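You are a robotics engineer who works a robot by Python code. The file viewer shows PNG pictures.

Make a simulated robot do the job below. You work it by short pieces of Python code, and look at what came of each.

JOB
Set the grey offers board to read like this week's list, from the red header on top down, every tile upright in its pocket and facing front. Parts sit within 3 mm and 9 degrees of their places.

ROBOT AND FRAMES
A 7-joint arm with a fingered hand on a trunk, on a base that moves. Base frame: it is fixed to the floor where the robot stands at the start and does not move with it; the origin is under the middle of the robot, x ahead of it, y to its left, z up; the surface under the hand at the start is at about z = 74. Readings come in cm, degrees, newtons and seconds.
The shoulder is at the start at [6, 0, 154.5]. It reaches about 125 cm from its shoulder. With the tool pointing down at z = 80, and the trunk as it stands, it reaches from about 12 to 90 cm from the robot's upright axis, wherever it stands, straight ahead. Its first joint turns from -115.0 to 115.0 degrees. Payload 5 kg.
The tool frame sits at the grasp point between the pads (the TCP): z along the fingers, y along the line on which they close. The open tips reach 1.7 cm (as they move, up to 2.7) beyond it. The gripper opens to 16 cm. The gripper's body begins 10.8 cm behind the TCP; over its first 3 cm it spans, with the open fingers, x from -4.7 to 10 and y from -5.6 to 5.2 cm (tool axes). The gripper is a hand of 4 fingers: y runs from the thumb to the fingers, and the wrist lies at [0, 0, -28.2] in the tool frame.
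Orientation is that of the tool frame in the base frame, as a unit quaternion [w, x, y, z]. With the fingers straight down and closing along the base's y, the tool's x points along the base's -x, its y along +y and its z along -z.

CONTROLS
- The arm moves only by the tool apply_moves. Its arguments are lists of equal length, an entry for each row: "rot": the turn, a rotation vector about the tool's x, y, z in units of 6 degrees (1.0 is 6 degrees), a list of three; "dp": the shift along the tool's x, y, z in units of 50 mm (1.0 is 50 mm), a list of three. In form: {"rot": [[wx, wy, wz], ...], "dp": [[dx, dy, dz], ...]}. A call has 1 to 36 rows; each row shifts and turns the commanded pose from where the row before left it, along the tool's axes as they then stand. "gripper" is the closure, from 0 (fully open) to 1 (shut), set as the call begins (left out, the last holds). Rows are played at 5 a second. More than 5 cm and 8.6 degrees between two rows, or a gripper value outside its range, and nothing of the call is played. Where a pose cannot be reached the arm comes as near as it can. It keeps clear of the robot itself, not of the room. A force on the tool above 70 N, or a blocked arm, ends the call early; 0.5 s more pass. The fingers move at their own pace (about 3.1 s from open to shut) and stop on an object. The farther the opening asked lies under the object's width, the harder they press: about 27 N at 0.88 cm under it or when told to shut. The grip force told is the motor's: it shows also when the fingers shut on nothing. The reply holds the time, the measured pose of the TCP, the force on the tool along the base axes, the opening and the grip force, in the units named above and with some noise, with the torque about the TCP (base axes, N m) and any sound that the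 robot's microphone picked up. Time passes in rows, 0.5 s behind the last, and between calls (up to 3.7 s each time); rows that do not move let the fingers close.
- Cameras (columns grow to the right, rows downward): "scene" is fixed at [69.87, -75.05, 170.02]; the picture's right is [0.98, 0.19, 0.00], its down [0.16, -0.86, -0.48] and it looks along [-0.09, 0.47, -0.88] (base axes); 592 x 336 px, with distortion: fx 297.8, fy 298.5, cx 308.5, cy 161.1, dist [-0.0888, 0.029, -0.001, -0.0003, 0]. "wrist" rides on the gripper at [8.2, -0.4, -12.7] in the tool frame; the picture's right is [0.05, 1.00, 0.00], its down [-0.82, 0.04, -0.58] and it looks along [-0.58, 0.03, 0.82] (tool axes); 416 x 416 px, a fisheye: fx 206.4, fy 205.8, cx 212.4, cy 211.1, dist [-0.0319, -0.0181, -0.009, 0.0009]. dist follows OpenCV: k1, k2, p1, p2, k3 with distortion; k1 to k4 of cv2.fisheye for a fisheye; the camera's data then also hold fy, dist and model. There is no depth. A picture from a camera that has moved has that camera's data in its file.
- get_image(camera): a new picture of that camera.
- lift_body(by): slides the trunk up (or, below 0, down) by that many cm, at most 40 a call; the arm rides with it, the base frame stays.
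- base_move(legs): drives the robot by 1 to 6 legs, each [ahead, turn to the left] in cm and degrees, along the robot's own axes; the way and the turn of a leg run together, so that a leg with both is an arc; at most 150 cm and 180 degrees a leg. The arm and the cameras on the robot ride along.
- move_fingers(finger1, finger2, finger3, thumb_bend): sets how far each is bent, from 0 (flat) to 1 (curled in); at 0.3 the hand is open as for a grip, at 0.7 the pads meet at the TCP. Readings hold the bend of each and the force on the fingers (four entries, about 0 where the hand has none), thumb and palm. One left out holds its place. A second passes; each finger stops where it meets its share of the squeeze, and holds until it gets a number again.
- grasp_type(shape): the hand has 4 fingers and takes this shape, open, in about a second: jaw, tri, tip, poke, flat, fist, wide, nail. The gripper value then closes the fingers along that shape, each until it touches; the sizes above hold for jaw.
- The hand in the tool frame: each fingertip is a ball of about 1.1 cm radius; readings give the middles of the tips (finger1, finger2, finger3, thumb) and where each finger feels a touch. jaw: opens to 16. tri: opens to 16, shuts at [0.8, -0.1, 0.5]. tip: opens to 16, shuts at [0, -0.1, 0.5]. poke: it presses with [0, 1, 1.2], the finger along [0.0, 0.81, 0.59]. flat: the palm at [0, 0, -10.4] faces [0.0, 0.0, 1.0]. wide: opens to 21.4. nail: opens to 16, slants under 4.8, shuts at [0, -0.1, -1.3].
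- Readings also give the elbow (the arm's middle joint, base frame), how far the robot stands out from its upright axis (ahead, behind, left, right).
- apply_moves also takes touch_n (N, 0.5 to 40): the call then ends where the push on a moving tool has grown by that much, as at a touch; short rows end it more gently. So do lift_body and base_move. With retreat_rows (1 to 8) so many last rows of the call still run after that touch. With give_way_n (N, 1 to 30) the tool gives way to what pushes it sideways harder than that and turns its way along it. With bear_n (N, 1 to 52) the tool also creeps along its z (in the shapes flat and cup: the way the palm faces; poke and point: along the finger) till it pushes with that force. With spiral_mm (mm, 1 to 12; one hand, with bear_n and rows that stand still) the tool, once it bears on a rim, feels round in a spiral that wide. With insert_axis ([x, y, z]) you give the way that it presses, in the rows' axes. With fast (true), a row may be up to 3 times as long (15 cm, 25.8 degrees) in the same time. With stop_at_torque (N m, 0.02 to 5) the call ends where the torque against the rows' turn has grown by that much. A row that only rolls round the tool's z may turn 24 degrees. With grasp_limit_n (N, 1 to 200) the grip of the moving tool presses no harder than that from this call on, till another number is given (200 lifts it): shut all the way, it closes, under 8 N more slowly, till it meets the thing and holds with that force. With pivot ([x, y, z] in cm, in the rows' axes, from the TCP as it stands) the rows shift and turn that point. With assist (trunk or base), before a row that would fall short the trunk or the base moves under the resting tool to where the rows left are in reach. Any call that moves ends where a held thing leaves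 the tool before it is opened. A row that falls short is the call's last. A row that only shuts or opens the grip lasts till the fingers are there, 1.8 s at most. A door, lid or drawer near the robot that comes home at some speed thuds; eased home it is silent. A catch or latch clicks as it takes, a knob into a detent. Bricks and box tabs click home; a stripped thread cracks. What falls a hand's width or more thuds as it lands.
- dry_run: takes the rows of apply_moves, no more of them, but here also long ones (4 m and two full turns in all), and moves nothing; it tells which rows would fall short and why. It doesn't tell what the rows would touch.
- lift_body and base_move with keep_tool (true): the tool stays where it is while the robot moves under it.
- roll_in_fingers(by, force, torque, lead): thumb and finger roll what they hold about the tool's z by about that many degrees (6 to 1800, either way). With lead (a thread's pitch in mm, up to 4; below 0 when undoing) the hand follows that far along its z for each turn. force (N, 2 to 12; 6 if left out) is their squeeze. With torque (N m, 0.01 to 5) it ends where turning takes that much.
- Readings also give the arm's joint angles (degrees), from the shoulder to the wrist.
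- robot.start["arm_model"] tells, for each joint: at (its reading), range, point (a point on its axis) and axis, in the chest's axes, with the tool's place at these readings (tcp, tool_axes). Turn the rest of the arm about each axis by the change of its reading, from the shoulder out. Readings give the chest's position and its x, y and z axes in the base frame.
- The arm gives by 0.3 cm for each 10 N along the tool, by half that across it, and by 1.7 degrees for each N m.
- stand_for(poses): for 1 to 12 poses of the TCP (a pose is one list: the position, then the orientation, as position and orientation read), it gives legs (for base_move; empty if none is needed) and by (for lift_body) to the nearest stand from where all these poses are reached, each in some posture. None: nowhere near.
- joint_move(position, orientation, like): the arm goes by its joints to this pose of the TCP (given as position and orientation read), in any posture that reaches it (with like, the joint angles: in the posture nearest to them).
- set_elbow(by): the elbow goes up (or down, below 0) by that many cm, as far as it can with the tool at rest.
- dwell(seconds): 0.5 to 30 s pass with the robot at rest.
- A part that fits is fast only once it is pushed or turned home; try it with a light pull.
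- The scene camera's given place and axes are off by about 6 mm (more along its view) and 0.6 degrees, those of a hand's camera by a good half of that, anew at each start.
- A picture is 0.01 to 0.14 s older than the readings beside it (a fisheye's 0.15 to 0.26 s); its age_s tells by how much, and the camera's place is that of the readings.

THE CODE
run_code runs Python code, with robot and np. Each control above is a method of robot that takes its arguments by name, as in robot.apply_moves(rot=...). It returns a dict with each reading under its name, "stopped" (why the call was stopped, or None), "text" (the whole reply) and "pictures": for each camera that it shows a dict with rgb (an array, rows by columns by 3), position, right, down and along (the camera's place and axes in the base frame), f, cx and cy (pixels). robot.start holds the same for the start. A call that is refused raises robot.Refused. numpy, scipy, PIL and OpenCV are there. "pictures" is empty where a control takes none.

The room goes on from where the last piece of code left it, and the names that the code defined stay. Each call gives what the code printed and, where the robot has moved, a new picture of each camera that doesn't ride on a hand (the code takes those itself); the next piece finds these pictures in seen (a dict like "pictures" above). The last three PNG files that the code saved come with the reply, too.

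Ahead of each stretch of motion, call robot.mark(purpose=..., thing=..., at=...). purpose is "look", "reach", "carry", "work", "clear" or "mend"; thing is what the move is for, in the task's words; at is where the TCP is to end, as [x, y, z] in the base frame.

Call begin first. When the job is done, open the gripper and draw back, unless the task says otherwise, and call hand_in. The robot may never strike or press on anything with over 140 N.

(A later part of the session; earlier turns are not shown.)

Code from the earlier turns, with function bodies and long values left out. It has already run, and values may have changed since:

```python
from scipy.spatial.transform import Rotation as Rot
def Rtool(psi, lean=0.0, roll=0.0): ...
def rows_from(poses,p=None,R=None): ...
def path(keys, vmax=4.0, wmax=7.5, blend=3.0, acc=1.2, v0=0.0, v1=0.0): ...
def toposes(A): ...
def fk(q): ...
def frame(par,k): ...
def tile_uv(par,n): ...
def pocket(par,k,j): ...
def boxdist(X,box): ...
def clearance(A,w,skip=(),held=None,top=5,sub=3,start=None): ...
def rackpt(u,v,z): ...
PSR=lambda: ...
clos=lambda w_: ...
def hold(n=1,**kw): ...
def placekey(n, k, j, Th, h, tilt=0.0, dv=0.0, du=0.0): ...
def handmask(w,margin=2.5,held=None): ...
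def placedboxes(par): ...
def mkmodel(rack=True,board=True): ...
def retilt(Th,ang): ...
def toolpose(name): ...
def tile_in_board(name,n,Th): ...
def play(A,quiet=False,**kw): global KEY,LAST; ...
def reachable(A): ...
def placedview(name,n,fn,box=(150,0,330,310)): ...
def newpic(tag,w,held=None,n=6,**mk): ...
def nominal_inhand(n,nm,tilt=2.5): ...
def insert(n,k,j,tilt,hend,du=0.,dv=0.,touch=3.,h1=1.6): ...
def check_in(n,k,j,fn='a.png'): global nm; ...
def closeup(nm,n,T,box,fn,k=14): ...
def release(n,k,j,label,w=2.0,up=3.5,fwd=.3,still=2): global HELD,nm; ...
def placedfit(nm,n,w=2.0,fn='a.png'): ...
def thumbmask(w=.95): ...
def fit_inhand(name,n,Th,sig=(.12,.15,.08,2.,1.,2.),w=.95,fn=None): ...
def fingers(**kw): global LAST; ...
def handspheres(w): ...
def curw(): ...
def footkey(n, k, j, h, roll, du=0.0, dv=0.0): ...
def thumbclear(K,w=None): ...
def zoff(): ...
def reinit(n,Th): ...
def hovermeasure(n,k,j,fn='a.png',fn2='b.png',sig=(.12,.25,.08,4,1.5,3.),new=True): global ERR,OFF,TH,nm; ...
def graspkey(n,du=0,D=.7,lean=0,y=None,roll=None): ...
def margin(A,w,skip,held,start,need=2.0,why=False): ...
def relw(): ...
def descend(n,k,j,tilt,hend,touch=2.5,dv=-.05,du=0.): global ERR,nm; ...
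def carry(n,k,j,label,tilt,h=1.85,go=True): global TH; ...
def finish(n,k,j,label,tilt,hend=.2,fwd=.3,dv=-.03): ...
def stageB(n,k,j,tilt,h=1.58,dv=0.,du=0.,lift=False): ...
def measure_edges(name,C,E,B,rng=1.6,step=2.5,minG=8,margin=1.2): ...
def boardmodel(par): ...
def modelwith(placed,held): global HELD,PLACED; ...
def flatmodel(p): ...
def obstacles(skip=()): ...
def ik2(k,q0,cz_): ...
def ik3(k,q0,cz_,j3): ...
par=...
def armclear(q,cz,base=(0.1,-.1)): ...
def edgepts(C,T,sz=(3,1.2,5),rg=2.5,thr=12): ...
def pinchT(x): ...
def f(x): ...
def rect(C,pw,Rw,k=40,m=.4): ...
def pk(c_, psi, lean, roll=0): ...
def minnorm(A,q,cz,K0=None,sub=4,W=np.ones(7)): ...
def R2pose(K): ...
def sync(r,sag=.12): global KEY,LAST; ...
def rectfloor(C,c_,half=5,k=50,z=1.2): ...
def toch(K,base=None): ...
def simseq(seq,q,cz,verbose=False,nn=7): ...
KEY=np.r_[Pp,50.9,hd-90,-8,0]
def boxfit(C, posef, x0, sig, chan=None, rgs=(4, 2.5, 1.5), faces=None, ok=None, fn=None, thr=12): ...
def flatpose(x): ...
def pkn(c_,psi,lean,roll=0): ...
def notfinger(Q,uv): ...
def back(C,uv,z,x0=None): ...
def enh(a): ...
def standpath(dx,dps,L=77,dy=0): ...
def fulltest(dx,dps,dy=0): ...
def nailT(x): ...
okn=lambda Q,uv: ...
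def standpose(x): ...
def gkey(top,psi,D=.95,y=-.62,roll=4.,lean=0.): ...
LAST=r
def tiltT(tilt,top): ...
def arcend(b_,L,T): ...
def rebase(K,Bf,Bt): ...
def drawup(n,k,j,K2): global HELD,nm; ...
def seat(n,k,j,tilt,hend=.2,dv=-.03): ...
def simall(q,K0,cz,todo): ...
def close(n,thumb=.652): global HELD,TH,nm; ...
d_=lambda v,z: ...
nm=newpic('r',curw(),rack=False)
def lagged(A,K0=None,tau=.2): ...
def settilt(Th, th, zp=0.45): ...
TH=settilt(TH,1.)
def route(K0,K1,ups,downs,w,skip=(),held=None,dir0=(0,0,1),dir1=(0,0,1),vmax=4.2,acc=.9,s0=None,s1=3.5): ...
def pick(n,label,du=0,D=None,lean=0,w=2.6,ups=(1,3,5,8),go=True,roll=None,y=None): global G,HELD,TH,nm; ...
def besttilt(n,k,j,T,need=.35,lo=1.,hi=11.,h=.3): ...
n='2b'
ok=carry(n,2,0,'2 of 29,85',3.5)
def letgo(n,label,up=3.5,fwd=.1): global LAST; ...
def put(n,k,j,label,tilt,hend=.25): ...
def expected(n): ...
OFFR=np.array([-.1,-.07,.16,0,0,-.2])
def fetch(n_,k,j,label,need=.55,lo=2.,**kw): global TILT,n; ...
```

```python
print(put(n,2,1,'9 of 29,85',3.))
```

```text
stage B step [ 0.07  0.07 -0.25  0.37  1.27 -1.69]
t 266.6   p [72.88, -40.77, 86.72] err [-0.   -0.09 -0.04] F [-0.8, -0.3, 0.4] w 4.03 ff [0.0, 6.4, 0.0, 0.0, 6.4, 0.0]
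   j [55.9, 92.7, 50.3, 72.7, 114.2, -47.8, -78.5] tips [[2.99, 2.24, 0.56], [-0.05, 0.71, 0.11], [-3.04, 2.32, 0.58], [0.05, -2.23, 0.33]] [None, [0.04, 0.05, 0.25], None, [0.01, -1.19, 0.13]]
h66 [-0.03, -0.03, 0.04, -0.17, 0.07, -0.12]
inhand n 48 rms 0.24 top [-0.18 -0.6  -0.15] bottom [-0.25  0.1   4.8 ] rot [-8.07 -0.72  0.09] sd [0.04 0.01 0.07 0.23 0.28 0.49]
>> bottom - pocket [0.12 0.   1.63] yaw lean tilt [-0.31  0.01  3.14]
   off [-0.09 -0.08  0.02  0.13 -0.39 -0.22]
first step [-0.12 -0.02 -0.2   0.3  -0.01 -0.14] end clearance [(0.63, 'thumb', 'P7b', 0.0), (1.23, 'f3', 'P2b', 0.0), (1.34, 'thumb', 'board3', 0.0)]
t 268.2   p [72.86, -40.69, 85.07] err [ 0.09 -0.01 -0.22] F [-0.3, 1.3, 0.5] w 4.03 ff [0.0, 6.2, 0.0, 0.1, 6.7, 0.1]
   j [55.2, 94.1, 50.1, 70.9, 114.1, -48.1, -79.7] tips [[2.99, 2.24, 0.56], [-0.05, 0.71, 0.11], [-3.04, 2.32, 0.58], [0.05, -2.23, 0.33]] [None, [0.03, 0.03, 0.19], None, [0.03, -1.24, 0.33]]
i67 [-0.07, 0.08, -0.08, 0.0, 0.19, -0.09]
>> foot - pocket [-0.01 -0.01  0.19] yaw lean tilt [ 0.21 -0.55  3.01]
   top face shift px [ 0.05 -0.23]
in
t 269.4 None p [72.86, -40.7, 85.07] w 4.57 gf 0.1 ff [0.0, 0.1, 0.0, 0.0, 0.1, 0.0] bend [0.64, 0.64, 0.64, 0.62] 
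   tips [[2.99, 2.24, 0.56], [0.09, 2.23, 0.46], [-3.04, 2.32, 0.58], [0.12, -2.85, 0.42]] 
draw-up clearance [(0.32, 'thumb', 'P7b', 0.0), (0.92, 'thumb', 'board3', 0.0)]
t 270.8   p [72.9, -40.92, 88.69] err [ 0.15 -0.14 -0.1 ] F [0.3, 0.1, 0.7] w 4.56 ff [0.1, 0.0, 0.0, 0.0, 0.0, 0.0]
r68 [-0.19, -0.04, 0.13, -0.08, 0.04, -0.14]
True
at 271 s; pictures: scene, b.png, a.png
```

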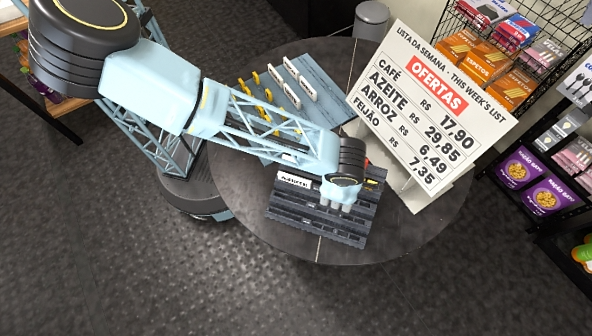

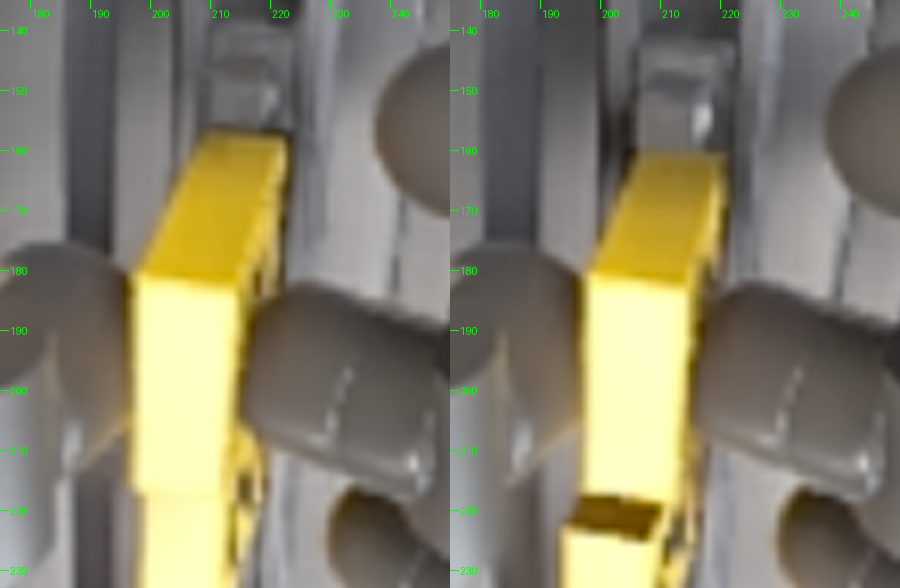

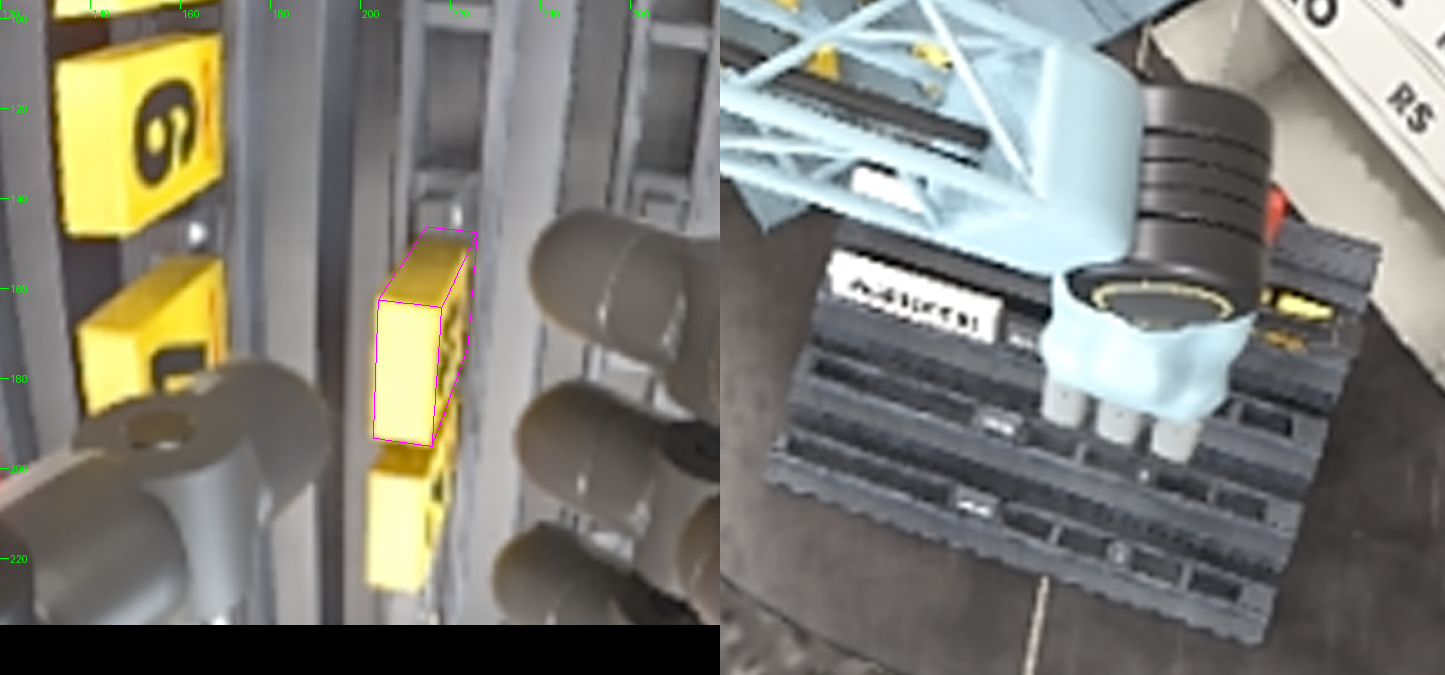

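```python
def pretest(n_,k,j,lean=0,roll=1.5,du=0,rolls=12):
    G_=graspkey(n_,du,.85,lean,y=-.2,roll=roll)+OFFR;u,v,wd,zt=tile_uv(par,n_);R_=Rtool(*G_[3:]);T_=(R_.T@(rackpt(u,v,zt)-G_[:3]),R_.T@Rtool(PSR()))
    if len(n_)<3: T_=settilt(T_,-9)
    P_=placekey(n_,k,j,T_,.1,3.5);out=[]
    for Ka,Kb in ((KEY,G_),(G_,P_)):
        mid=(Ka+Kb)/2;mid[2]=97;out+=list(path([Ka,Ka+[0,0,7,0,0,0],mid,Kb+[0,0,8,0,0,0],Kb],vmax=6,wmax=12,acc=6,blend=[4,20,4]))
    rot,dp=rows_from(toposes(out[:36]));print(n_,len(out),robot.dry_run(rot=rot,dp=dp)['text'].split('\n')[0][:250])
OFFR=np.array([-.15,-.03,.08,0,0,-.1]);OFFB=np.array([-.06,-.06,-.03,0,0,-.3])
pretest('8b',2,2)
n='8b';pick(n,'8 of 29,85',go=False,roll=2)
```

```text
8b 27 every row is in reach
route margin 0.14 rows 21 via [ 72.75 -40.78  89.79] [ 52.88 -33.44  93.61] [26.21 -6.07 86.43] list (15.28, 'thumb', 'liststand', 0.0)
at grasp [(1.03, 'f3', '8a', 0.0), (1.79, 'thumb', '5a', 0.0), (2.93, 'f1', 'rack', 0.0), (2.93, 'f2', 'rack', 0.0)]
[(0.38, 'thumb', '8b', 20.3), (0.92, 'f2', '8b', 20.0), (1.11, 'f3', '8a', 20.0), (1.36, 'f1', '8b', 20.0), (1.46, 'f3', '8b', 20.0), (1.6, 'thumb', 'P7b', 0.0), (1.94, 'thumb', '5a', 21.0), (1.96, 'thumb', 'P1b', 2.7)]
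at 271 s; pictures: scene
```

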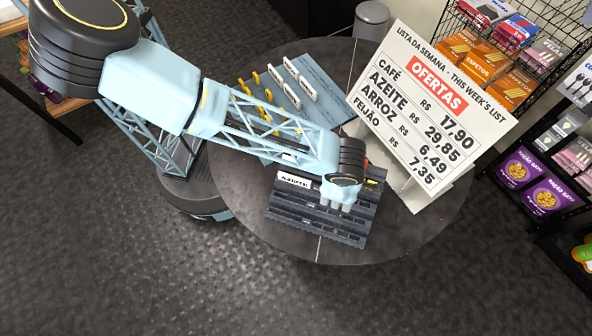

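```python
def expected(n): return TH[0].copy(),TH[1].copy()
print(fetch('8b',2,2,'8 of 29,85',roll=2))
```

```text
route margin 0.14 rows 21 via [ 72.75 -40.78  89.79] [ 52.88 -33.44  93.61] [26.21 -6.07 86.43] list (15.28, 'thumb', 'liststand', 0.0)
at grasp [(1.03, 'f3', '8a', 0.0), (1.79, 'thumb', '5a', 0.0), (2.93, 'f1', 'rack', 0.0), (2.93, 'f2', 'rack', 0.0)]
t 276.6   p [26.1, -6.18, 79.18] err [-0.11 -0.11 -0.25] F [0.4, -0.2, -1.4] w 2.7 ff [0.0, 0.0, 0.1, 0.0, 0.0, 0.0]
   j [-34.1, 93.4, -12.3, 135.3, 163.9, 51.6, -0.8] tips [[2.98, 2.39, 0.67], [0.02, 2.28, 0.63], [-3.04, 2.32, 0.58], [0.01, -2.59, 0.36]] 
g69 [-0.19, 0.23, -0.26, -0.14, -0.2, 0.04]
grasp err uvz [-0.01  0.01 -0.12] [ 0.38  0.17 -0.14] off [-0.15 -0.05 -0.08]
t 277.9 None p [26.13, -6.14, 79.2] w 4.18 gf 3.0 ff [0.0, 2.7, 0.0, 0.0, 3.3, 0.1] bend [0.63, 0.73, 0.64, 0.65] 
   tips [[2.98, 2.39, 0.67], [0.02, 0.65, 0.01], [-3.04, 2.32, 0.58], [0.03, -2.56, 0.48]] [None, [0.0, -0.18, 0.1], None, [-0.03, -1.38, 0.34]]
c70 [-0.08, 0.09, -0.19, -0.18, -0.13, 0.03]
inhand n 54 rms 0.23 top [-0.24 -0.75 -0.19] bottom [-0.16  0.01  4.75] rot [-8.69  0.95  0.12] sd [0.03 0.01 0.05 0.22 0.31 0.41]
tilt 3.0
route margin 0.02 rows 23 via [26.21 -6.07 86.43] [ 48.52 -28.7   95.89] [ 77.64 -41.45  95.35] list (11.88, 'thumb', 'liststand', 23.0)
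t 282.9   p [77.63, -41.66, 86.58] err [-0.01 -0.21 -0.27] F [0.4, 0.1, -0.3] w 4.04 ff [0.0, 6.1, 0.0, 0.0, 6.1, 0.0]
   j [4.8, 92.1, -44.1, 60.2, 72.8, 59.7, 34.6] tips [[2.98, 2.39, 0.67], [0.06, 0.8, 0.04], [-3.04, 2.32, 0.58], [-0.02, -2.21, 0.54]] [None, [-0.03, -0.02, 0.1], None, [0.04, -1.24, 0.31]]
h71 [-0.13, 0.01, -0.12, 0.14, -0.01, -0.08]
inhand n 53 rms 0.27 top [-0.14 -0.65 -0.21] bottom [-0.17  0.35  4.69] rot [-11.55  -0.42  -0.36] sd [0.03 0.01 0.05 0.25 0.29 0.55]
>> bottom - pocket [ 0.23 -0.43  1.74] yaw lean tilt [ 0.68 -1.23  0.08]
   off [-0.28  0.05  0.07 -0.05 -0.08 -0.22]
tilt now 2.0
True
at 283 s; pictures: scene, c.png, a.png, b.png
```

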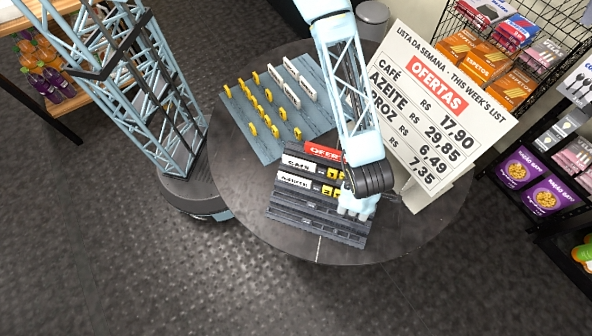

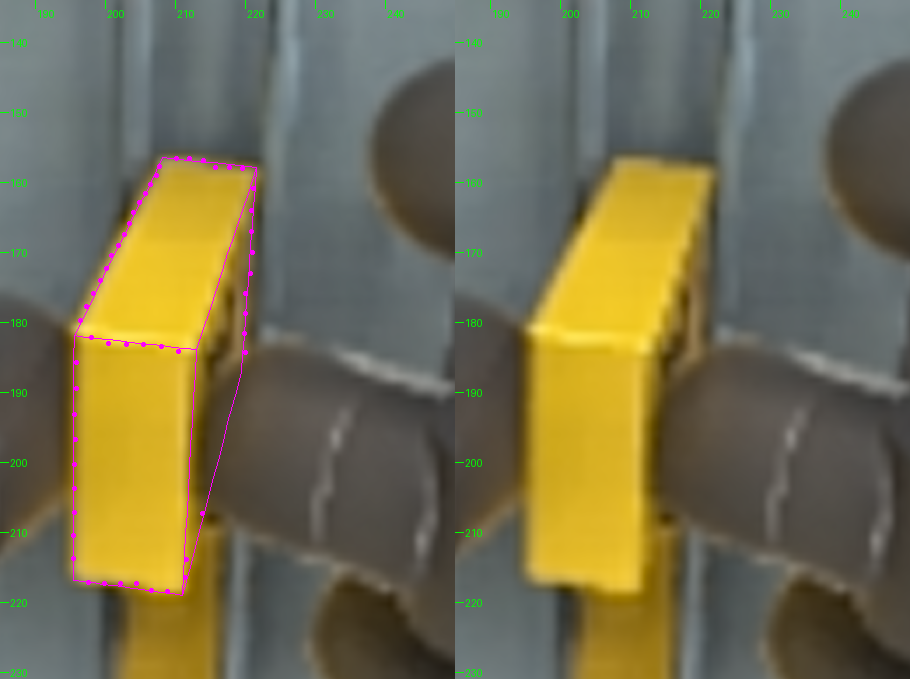

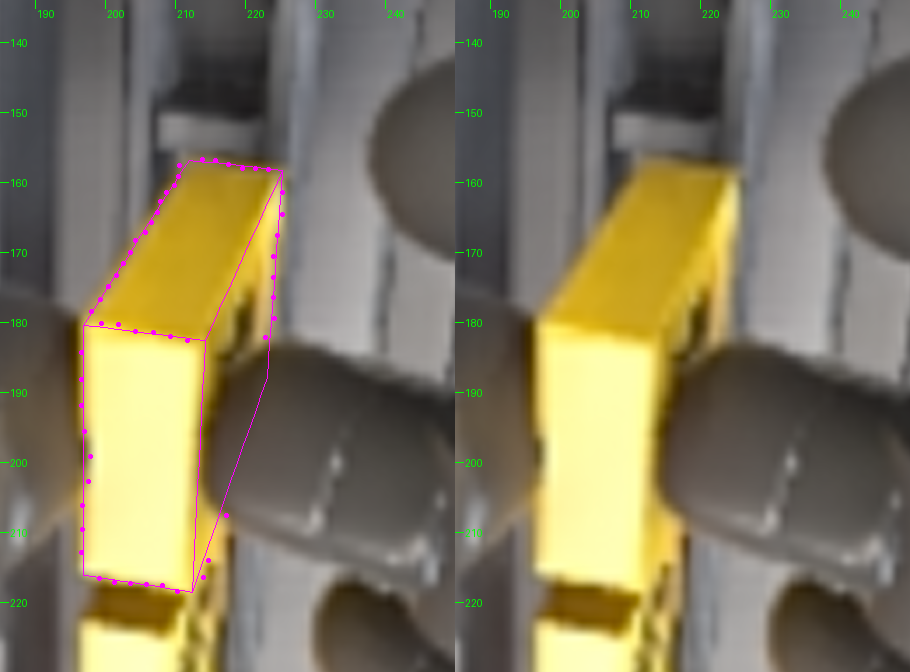

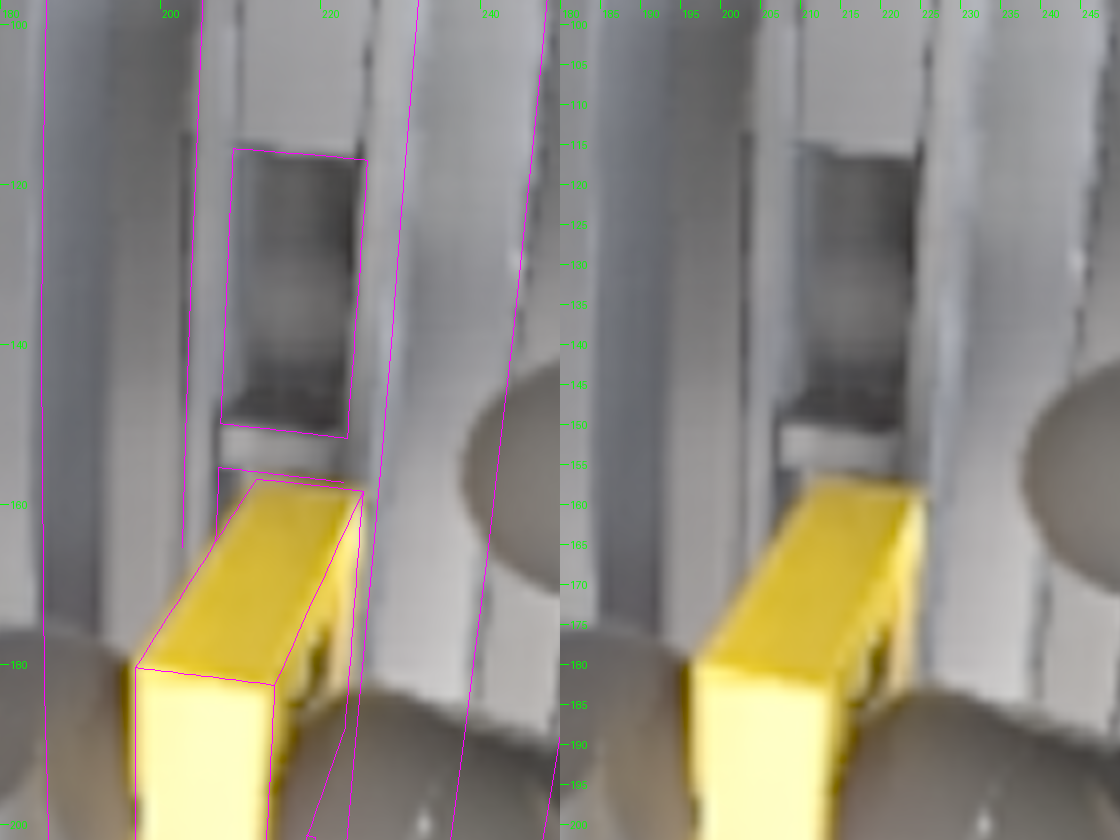

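```python
def armclear(q,cz=None):
    b_=LAST['robot x, y, heading'];c_=np.array(LAST['chest position']);_,_,pts=fk(q);pts=pts@Rot.from_euler('z',b_[2],degrees=True).as_matrix().T+c_;O=obstacles();out={}
    for nm_,a_,b2,rad in (('upper',pts[1],pts[3],9),('fore',pts[3],pts[5],7),('wrist',pts[5],pts[6],8)):
        X=a_+(b2-a_)*np.linspace(0,1,15)[:,None];out[nm_]=round(float(boxdist(X,O['list']).min()-rad),1)
    return out
print(armclear(np.array(LAST['joint angles'])))
print(put(n,2,2,'8 of 29,85',2.))
```

```text
{'upper': 31.9, 'fore': 23.0, 'wrist': 17.7}
stage B step [-0.3   0.28 -0.08 -0.43  1.24  1.93]
t 284.2   p [77.4, -41.33, 86.53] err [ 0.06 -0.16 -0.24] F [0.0, -0.2, 0.1] w 4.04 ff [0.1, 6.1, 0.0, 0.0, 6.2, 0.0]
   j [5.4, 91.4, -42.8, 61.5, 73.9, 59.5, 32.8] tips [[2.98, 2.39, 0.67], [0.06, 0.8, 0.04], [-3.04, 2.32, 0.58], [-0.02, -2.21, 0.54]] [None, [-0.01, -0.03, 0.14], None, [-0.04, -1.19, 0.26]]
h72 [-0.02, 0.18, 0.0, -0.14, 0.14, 0.06]
inhand n 52 rms 0.24 top [-0.1  -0.66 -0.24] bottom [-0.16  0.35  4.65] rot [-11.75  -0.69   0.83] sd [0.03 0.01 0.05 0.24 0.27 0.48]
>> bottom - pocket [-0.19 -0.04  1.7 ] yaw lean tilt [-0.93 -0.45  1.62]
   off [-0.09 -0.    0.09 -0.27 -0.05 -0.04]
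not aligned
False
at 284 s; pictures: scene, a.png, b.png
```

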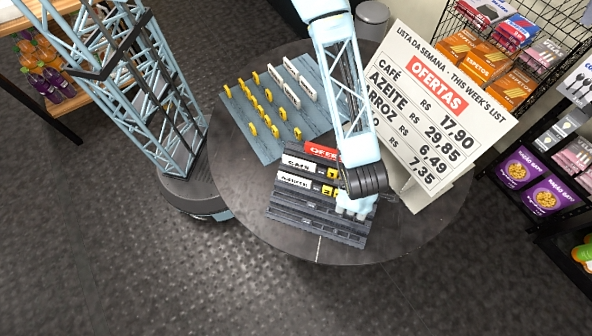

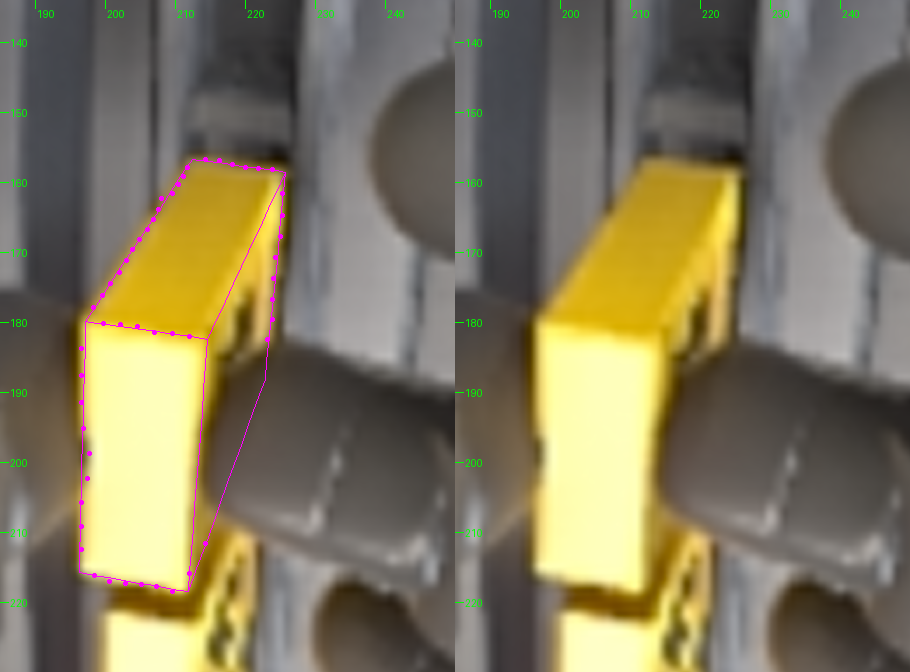

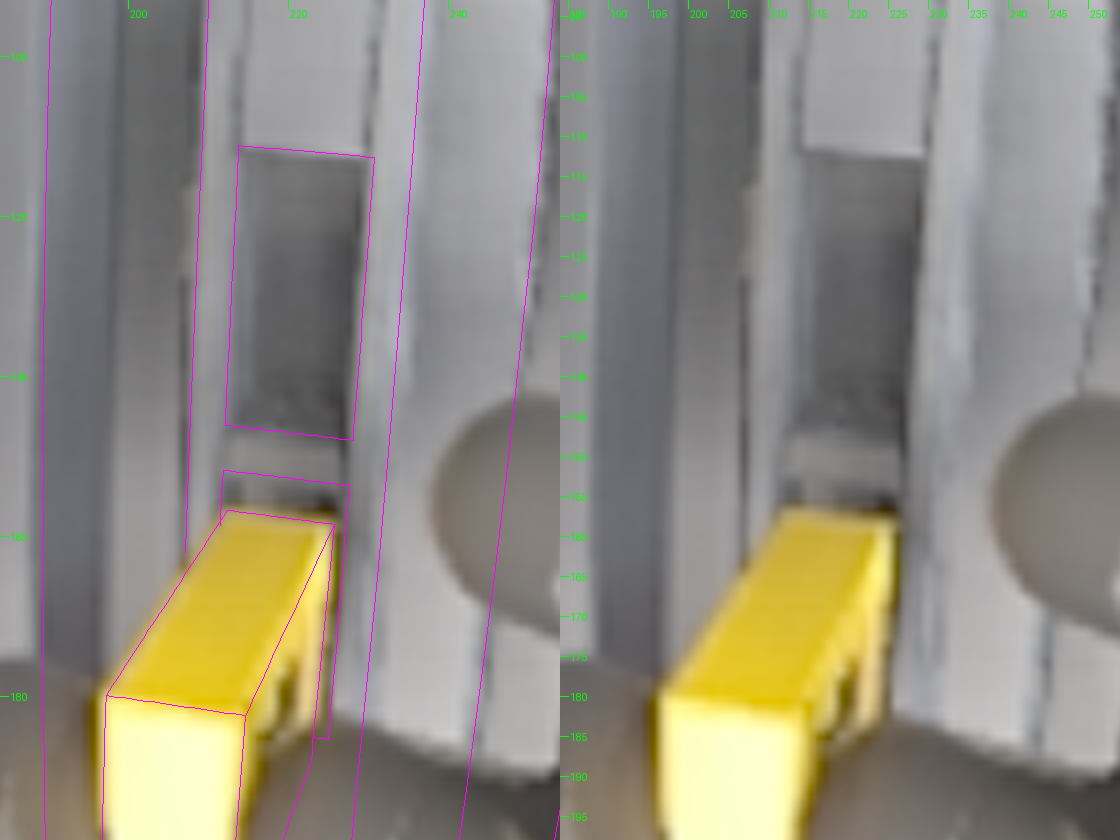

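```python
def seat(n,k,j,tilt,hend=.2,dv=-.03,trim=True):
    if trim and (abs(ERR[0])>.13 or abs(ERR[1]-dv)>.11 or abs(ERR[5]-tilt)>2.5 or abs(ERR[3])>(2.2 if len(n)<3 else .6) or abs(ERR[4])>1.5):
        stageB(n,k,j,tilt,dv=dv)
    if abs(ERR[0])>.21 or abs(ERR[1]-dv)>.18 or abs(ERR[5]-tilt)>3: print('not aligned');return False
    r,ok=descend(n,k,j,tilt,hend);print('in' if ok else 'NOT in');return ok
def put(n,k,j,label,tilt,hend=.25,trim=True):
    if not seat(n,k,j,tilt,hend=hend,trim=trim): return False
    ok,K2=letgo(n,label)
    if not ok: print('fingers not clear');return False
    drawup(n,k,j,K2);return True
print(put(n,2,2,'8 of 29,85',2.,trim=False))
```

```text
first step [ 0.16 -0.07 -0.2   1.03  0.47  0.37] end clearance [(0.74, 'thumb', 'P9a', 0.0), (1.29, 'f3', 'P9b', 0.0), (1.3, 'thumb', 'board3', 0.0)]
t 285.7   p [77.65, -41.19, 85.12] err [ 0.14  0.03 -0.25] F [0.2, 0.1, -0.1] w 4.04 ff [0.1, 6.2, 0.0, 0.0, 6.1, 0.0]
   j [6.4, 92.6, -42.0, 59.8, 74.0, 59.2, 32.3] tips [[2.98, 2.39, 0.67], [0.06, 0.8, 0.04], [-3.04, 2.32, 0.58], [-0.02, -2.21, 0.54]] [None, [0.0, -0.01, 0.11], None, [-0.01, -1.2, 0.33]]
i73 [-0.14, 0.37, -0.14, -0.33, 0.01, 0.12]
>> foot - pocket [0.01 0.07 0.52] yaw lean tilt [-0.33  0.16  2.34]
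   top face shift px [-0.03 -0.33]
in
t 287.0 None p [77.64, -41.19, 85.13] w 4.63 gf 0.0 ff [0.1, 0.0, 0.1, 0.0, 0.0, 0.0] bend [0.63, 0.65, 0.64, 0.61] 
   tips [[2.98, 2.39, 0.67], [-0.03, 2.18, 0.54], [-3.04, 2.32, 0.58], [0.03, -2.9, 0.44]] 
draw-up clearance [(0.39, 'thumb', 'P9a', 0.0), (0.94, 'thumb', 'board3', 0.0)]
t 288.5   p [77.39, -41.51, 88.66] err [-0.1  -0.19 -0.21] F [0.2, 0.0, 0.3] w 4.61 ff [0.0, 0.0, 0.1, 0.0, 0.0, 0.0]
r74 [-0.18, 0.14, -0.09, -0.26, 0.01, -0.04]
True
at 288 s; pictures: scene, b.png, a.png
```

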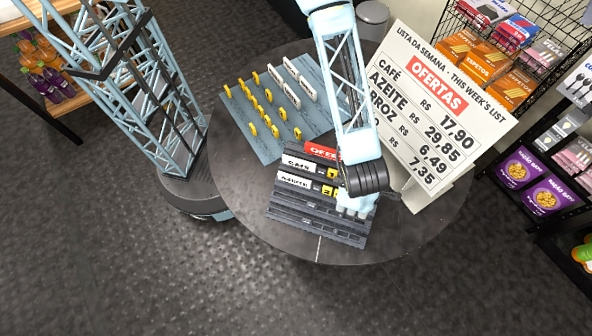

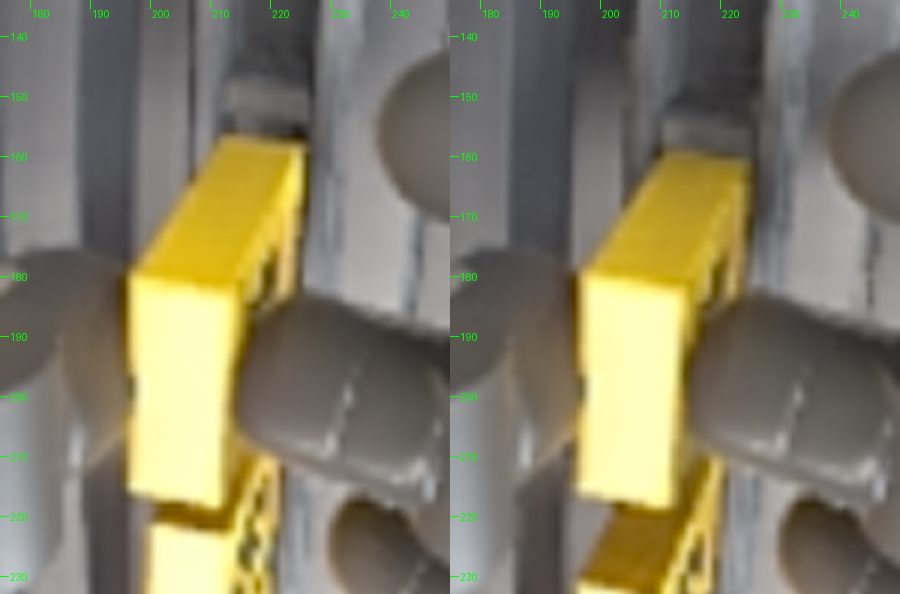

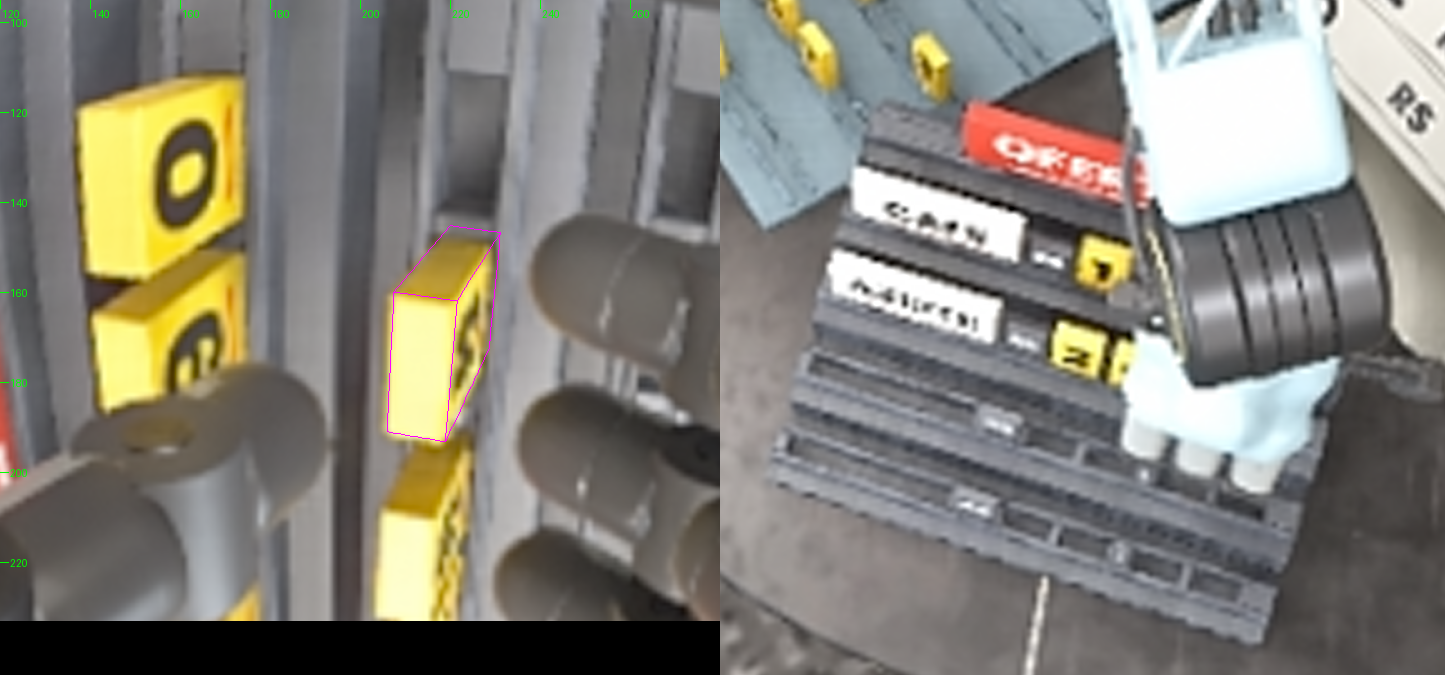

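```python
def pretest(n_,k,j,lean=0,roll=1.5,du=0,tilt=3.5):
    G_=graspkey(n_,du,.85,lean,y=-.2,roll=roll)+OFFR;u,v,wd,zt=tile_uv(par,n_);R_=Rtool(*G_[3:]);T_=(R_.T@(rackpt(u,v,zt)-G_[:3]),R_.T@Rtool(PSR()))
    if len(n_)<3: T_=settilt(T_,-10)
    P_=placekey(n_,k,j,T_,.1,tilt);out=[]
    for Ka,Kb in ((KEY,G_),(G_,P_)):
        mid=(Ka+Kb)/2;mid[2]=97;out+=list(path([Ka,Ka+[0,0,7,0,0,0],mid,Kb+[0,0,8,0,0,0],Kb],vmax=6,wmax=12,acc=6,blend=[4,20,4]))
    rot,dp=rows_from(toposes(out[:36]));t_=robot.dry_run(rot=rot,dp=dp)['text'].split('\n')[0];print(n_,len(out),t_[:250])
    Q_=minnorm([toch(K) for K in out],np.array(LAST['joint angles']),LAST['chest position'][2],K0=toch(KEY),sub=1);print('  end j',np.round(Q_[-1]),'arm to list',min(min(armclear(q).values()) for q in Q_))
    return t_.startswith('every')
OFFB=np.array([-.12,-.02,.05,0,0,-.2])
def expected(n):
    if len(n)<3: T=settilt(TH,np.degrees(Rot.from_matrix(TH[1]).as_rotvec())[0]-1.2);return T[0]+[0,.06,0],T[1]
    return TH[0].copy(),TH[1].copy()
if pretest('5a',2,3): print(fetch('5a',2,3,'5 of 29,85',roll=2))
```

```text
5a 28 every row is in reach
  end j [ 10.  94. -38.  50.  65.  59.  41.] arm to list 15.7
route margin 0.16 rows 22 via [ 77.49 -41.32  89.87] [ 61.18 -27.4   98.66] [30.87 -1.57 86.43] list (12.71, 'thumb', 'liststand', 0.0)
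at grasp [(0.72, 'f3', '8a', 0.0), (1.03, 'f1', '5b', 0.0), (1.03, 'f3', '4', 0.0), (2.93, 'f1', 'rack', 0.0)]
t 293.3   p [30.83, -1.69, 79.22] err [-0.04 -0.12 -0.21] F [-0.2, 0.2, 0.2] w 2.73 ff [0.0, 0.1, 0.0, 0.0, 0.1, 0.0]
   j [-41.4, 89.2, -14.2, 131.9, 159.8, 45.1, 10.2] tips [[3.03, 2.29, 0.66], [0.0, 2.38, 0.65], [-3.04, 2.32, 0.58], [0.02, -2.6, 0.39]] 
g75 [-0.11, 0.17, -0.12, -0.23, -0.01, 0.06]
grasp err uvz [ 0.08 -0.01 -0.08] [0.28 0.3  0.34] off [-0.2   0.03  0.01]
t 294.6 None p [30.83, -1.69, 79.24] w 4.14 gf 3.7 ff [0.0, 3.5, 0.0, 0.1, 3.9, 0.1] bend [0.64, 0.73, 0.64, 0.65] 
   tips [[3.03, 2.29, 0.66], [0.04, 0.63, -0.04], [-3.04, 2.32, 0.58], [-0.01, -2.49, 0.49]] [None, [-0.01, -0.16, 0.17], None, [-0.01, -1.37, 0.35]]
c76 [-0.12, 0.11, 0.01, -0.24, -0.01, 0.06]
inhand n 56 rms 0.21 top [-0.11 -0.77 -0.33] bottom [-0.2   0.07  4.6 ] rot [-9.73 -1.06 -0.  ] sd [0.03 0.01 0.05 0.23 0.26 0.42]
tilt 2.5
route margin 0.01 rows 25 via [30.87 -1.57 88.43] [ 63.6  -27.73 104.51] [ 81.22 -41.82  97.79] list (9.9, 'thumb', 'liststand', 25.0)
t 300.1   p [81.15, -41.93, 86.75] err [-0.07 -0.11 -0.04] F [0.7, -0.5, -0.8] w 4.0 ff [0.0, 6.9, 0.0, 0.1, 6.8, 0.1]
   j [8.2, 93.4, -41.7, 52.6, 70.3, 60.0, 38.6] tips [[3.03, 2.29, 0.66], [-0.07, 0.63, -0.05], [-3.04, 2.32, 0.58], [-0.01, -2.29, 0.42]] [None, [0.02, -0.09, 0.11], None, [0.03, -1.3, 0.17]]
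h77 [0.09, -0.17, 0.05, 0.04, -0.05, 0.01]
inhand n 50 rms 0.25 top [-0.11 -0.67 -0.36] bottom [-0.18  0.2   4.56] rot [-9.96 -0.92 -0.62] sd [0.03 0.01 0.07 0.25 0.27 0.49]
>> bottom - pocket [ 0.   -0.05  1.83] yaw lean tilt [0.62 0.35 3.13]
   off [-0.1   0.01  0.09 -0.02 -0.12  0.13]
tilt now 2.5
True
at 300 s; pictures: scene, c.png, a.png, b.png
```

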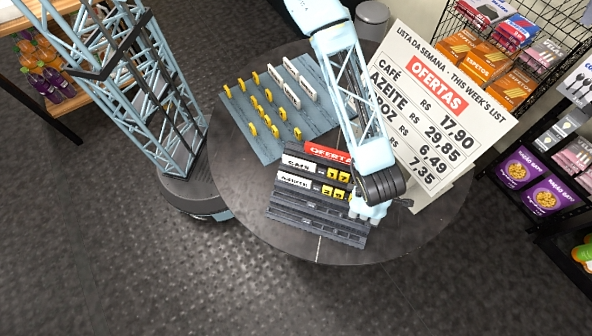

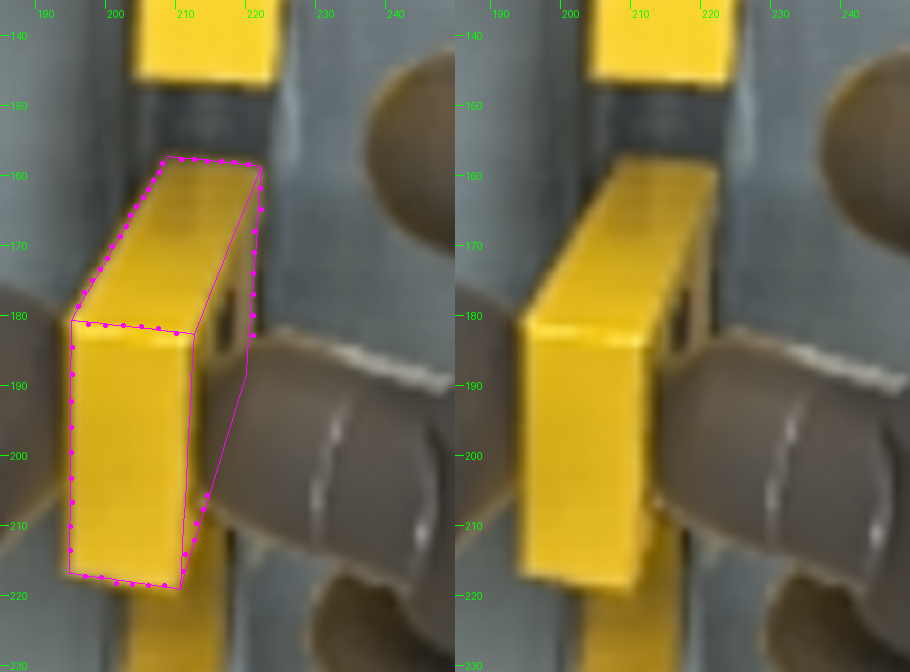

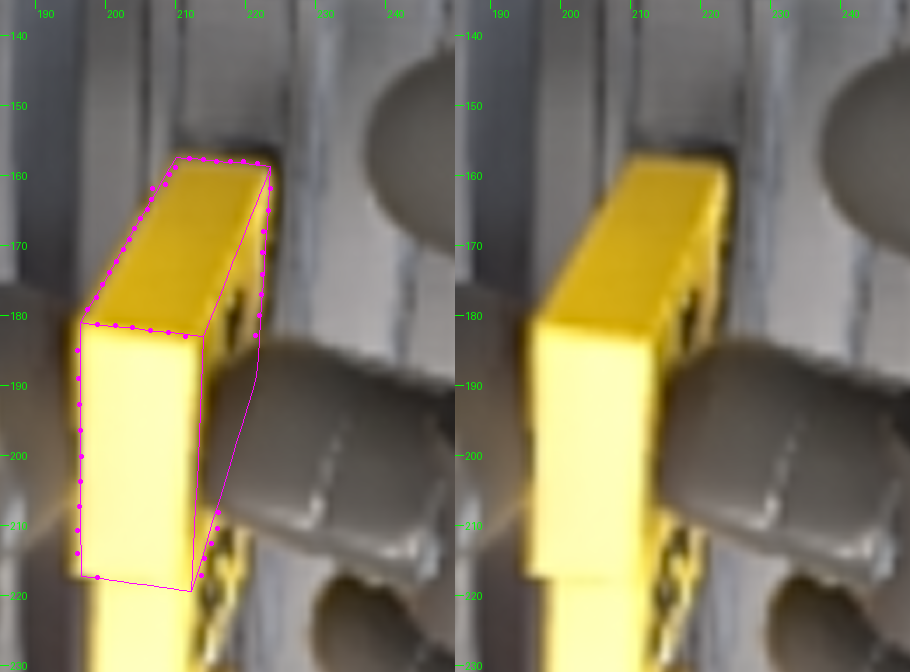

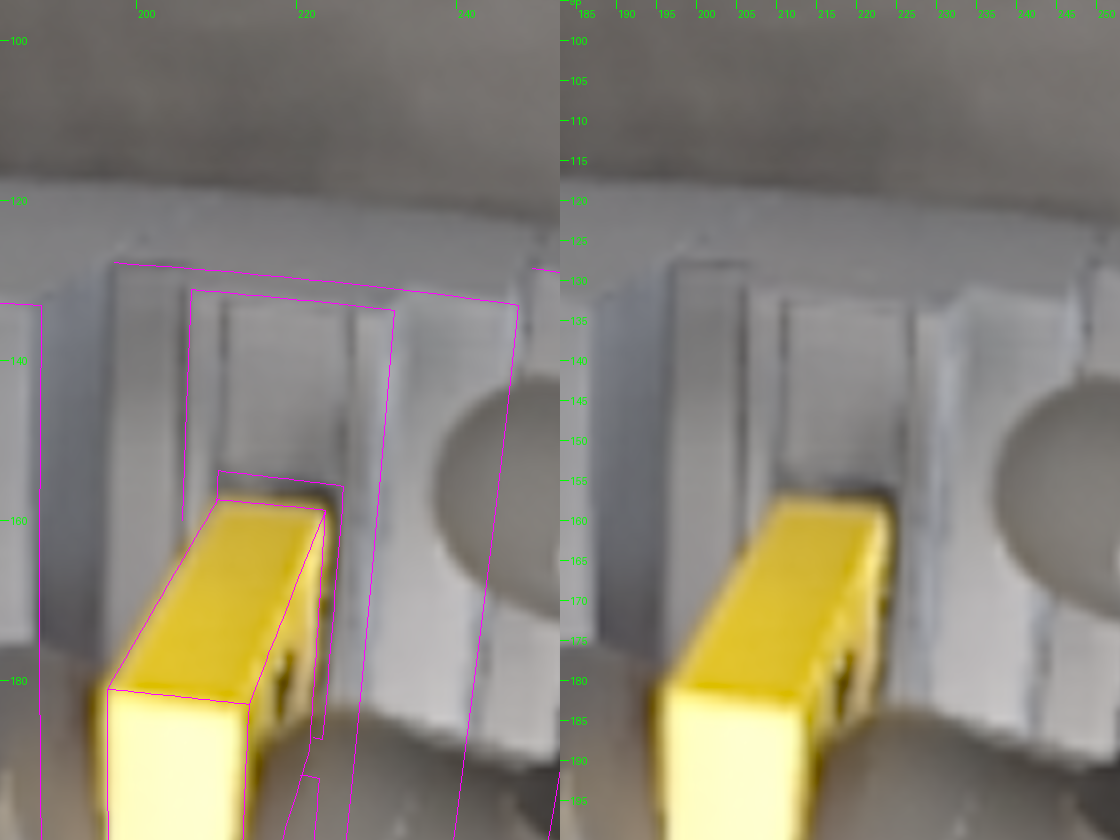

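```python
r,ok=descend(n,2,3,3.,.25,du=-.05);print(ok)
if ok:
    ok,K2=letgo(n,'5 of 29,85');print(ok)
    if ok: drawup(n,2,3,K2)
```

```text
first step [-0.03  0.01 -0.2  -0.68 -0.36 -0.14] end clearance [(0.66, 'thumb', 'P0b', 0.0), (1.21, 'f3', 'P8b', 0.0), (1.23, 'thumb', 'board3', 0.0)]
t 301.9 STOP: stopped in row 6: the force on the tool changed by as much as was aske p [81.25, -41.97, 85.62] err [ 0.06 -0.17 -0.  ] F [0.7, 0.4, -0.7] w 4.0 ff [0.0, 6.6, 0.0, 0.0, 6.9, 0.1]
   j [8.5, 94.6, -41.6, 50.9, 69.8, 59.8, 40.1] tips [[3.03, 2.29, 0.66], [-0.07, 0.63, -0.05], [-3.04, 2.32, 0.58], [-0.01, -2.29, 0.42]] [None, [0.08, -0.05, 0.0], None, [0.03, -1.28, 0.17]]
i78 [-0.07, -0.01, 0.11, -0.09, -0.06, -0.07]
>> foot - pocket [-0.05 -0.03  0.76] yaw lean tilt [0.06 0.11 3.01]
   top face shift px [0.33 0.05]
False
at 302 s; pictures: scene, b.png
```

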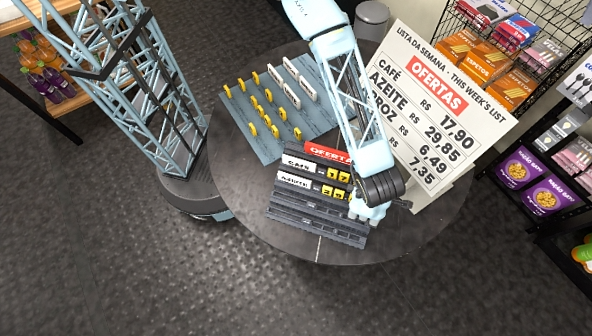

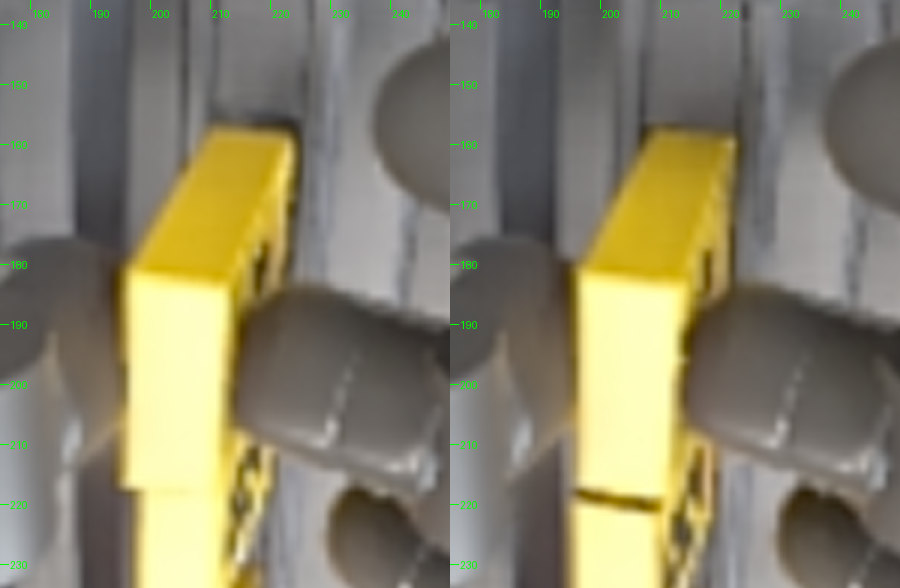

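```python
def deeper(n,k,j,hend=.25,touch=2.5):
    global nm,ERR
    dz=ERR[2]-hend;o,Rb=frame(par,'b');m=int(np.ceil(dz/.2))
    A=[KEY+np.r_[Rb@[0,.02*(i+1)/m,-(dz-.1)*(i+1)/m],0,0,0] for i in range(m)]
    r=play(A,touch_n=touch);nm=newpic('i',curw(),held=(n,TH),rack=False);pb,ang=tile_in_board(nm,n,TH);ERR=np.r_[pb-pocket(par,k,j),ang];print('>> foot - pocket',ERR[:3],ang)
    return r['stopped'] is None and ERR[2]<hend+.3
if deeper(n,2,3):
    ok,K2=letgo(n,'5 of 29,85');print(ok)
    if ok: drawup(n,2,3,K2)
```

```text
t 302.8   p [81.18, -41.95, 85.46] err [-0.01 -0.17  0.25] F [0.0, 1.1, -0.8] w 4.0 ff [0.0, 6.5, 0.0, 0.0, 6.8, 0.0]
   j [8.6, 94.8, -41.5, 50.7, 69.8, 59.8, 40.2] tips [[3.03, 2.29, 0.66], [-0.07, 0.63, -0.05], [-3.04, 2.32, 0.58], [-0.01, -2.29, 0.42]] [None, [0.01, -0.12, -0.03], None, [-0.04, -1.31, 0.23]]
i79 [0.05, 0.08, 0.08, -0.12, 0.02, -0.02]
>> foot - pocket [-0.08 -0.05  0.64] [0.07 0.1  3.17]
at 303 s; pictures: scene
```

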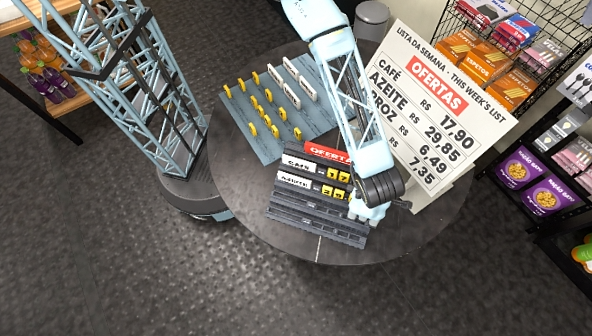

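```python
ok,K2=letgo(n,'5 of 29,85');print(ok)
if ok: drawup(n,2,3,K2)
```

```text
t 304.1 None p [81.2, -41.97, 85.44] w 4.57 gf 0.0 ff [0.0, 0.1, 0.0, 0.0, 0.0, 0.1] bend [0.64, 0.65, 0.64, 0.62] 
   tips [[3.03, 2.29, 0.66], [0.04, 2.2, 0.39], [-3.04, 2.32, 0.58], [0.07, -2.94, 0.39]] 
True
draw-up clearance [(0.33, 'thumb', 'P0b', 0.0), (0.82, 'thumb', 'board3', 0.0)]
t 305.4   p [81.24, -42.08, 88.92] err [ 0.06 -0.2   0.21] F [-0.3, 0.4, 0.2] w 4.54 ff [0.0, 0.1, 0.0, 0.0, 0.0, 0.0]
r80 [0.09, -0.23, 0.3, -0.03, -0.02, -0.11]
at 305 s; pictures: scene, a.png
```

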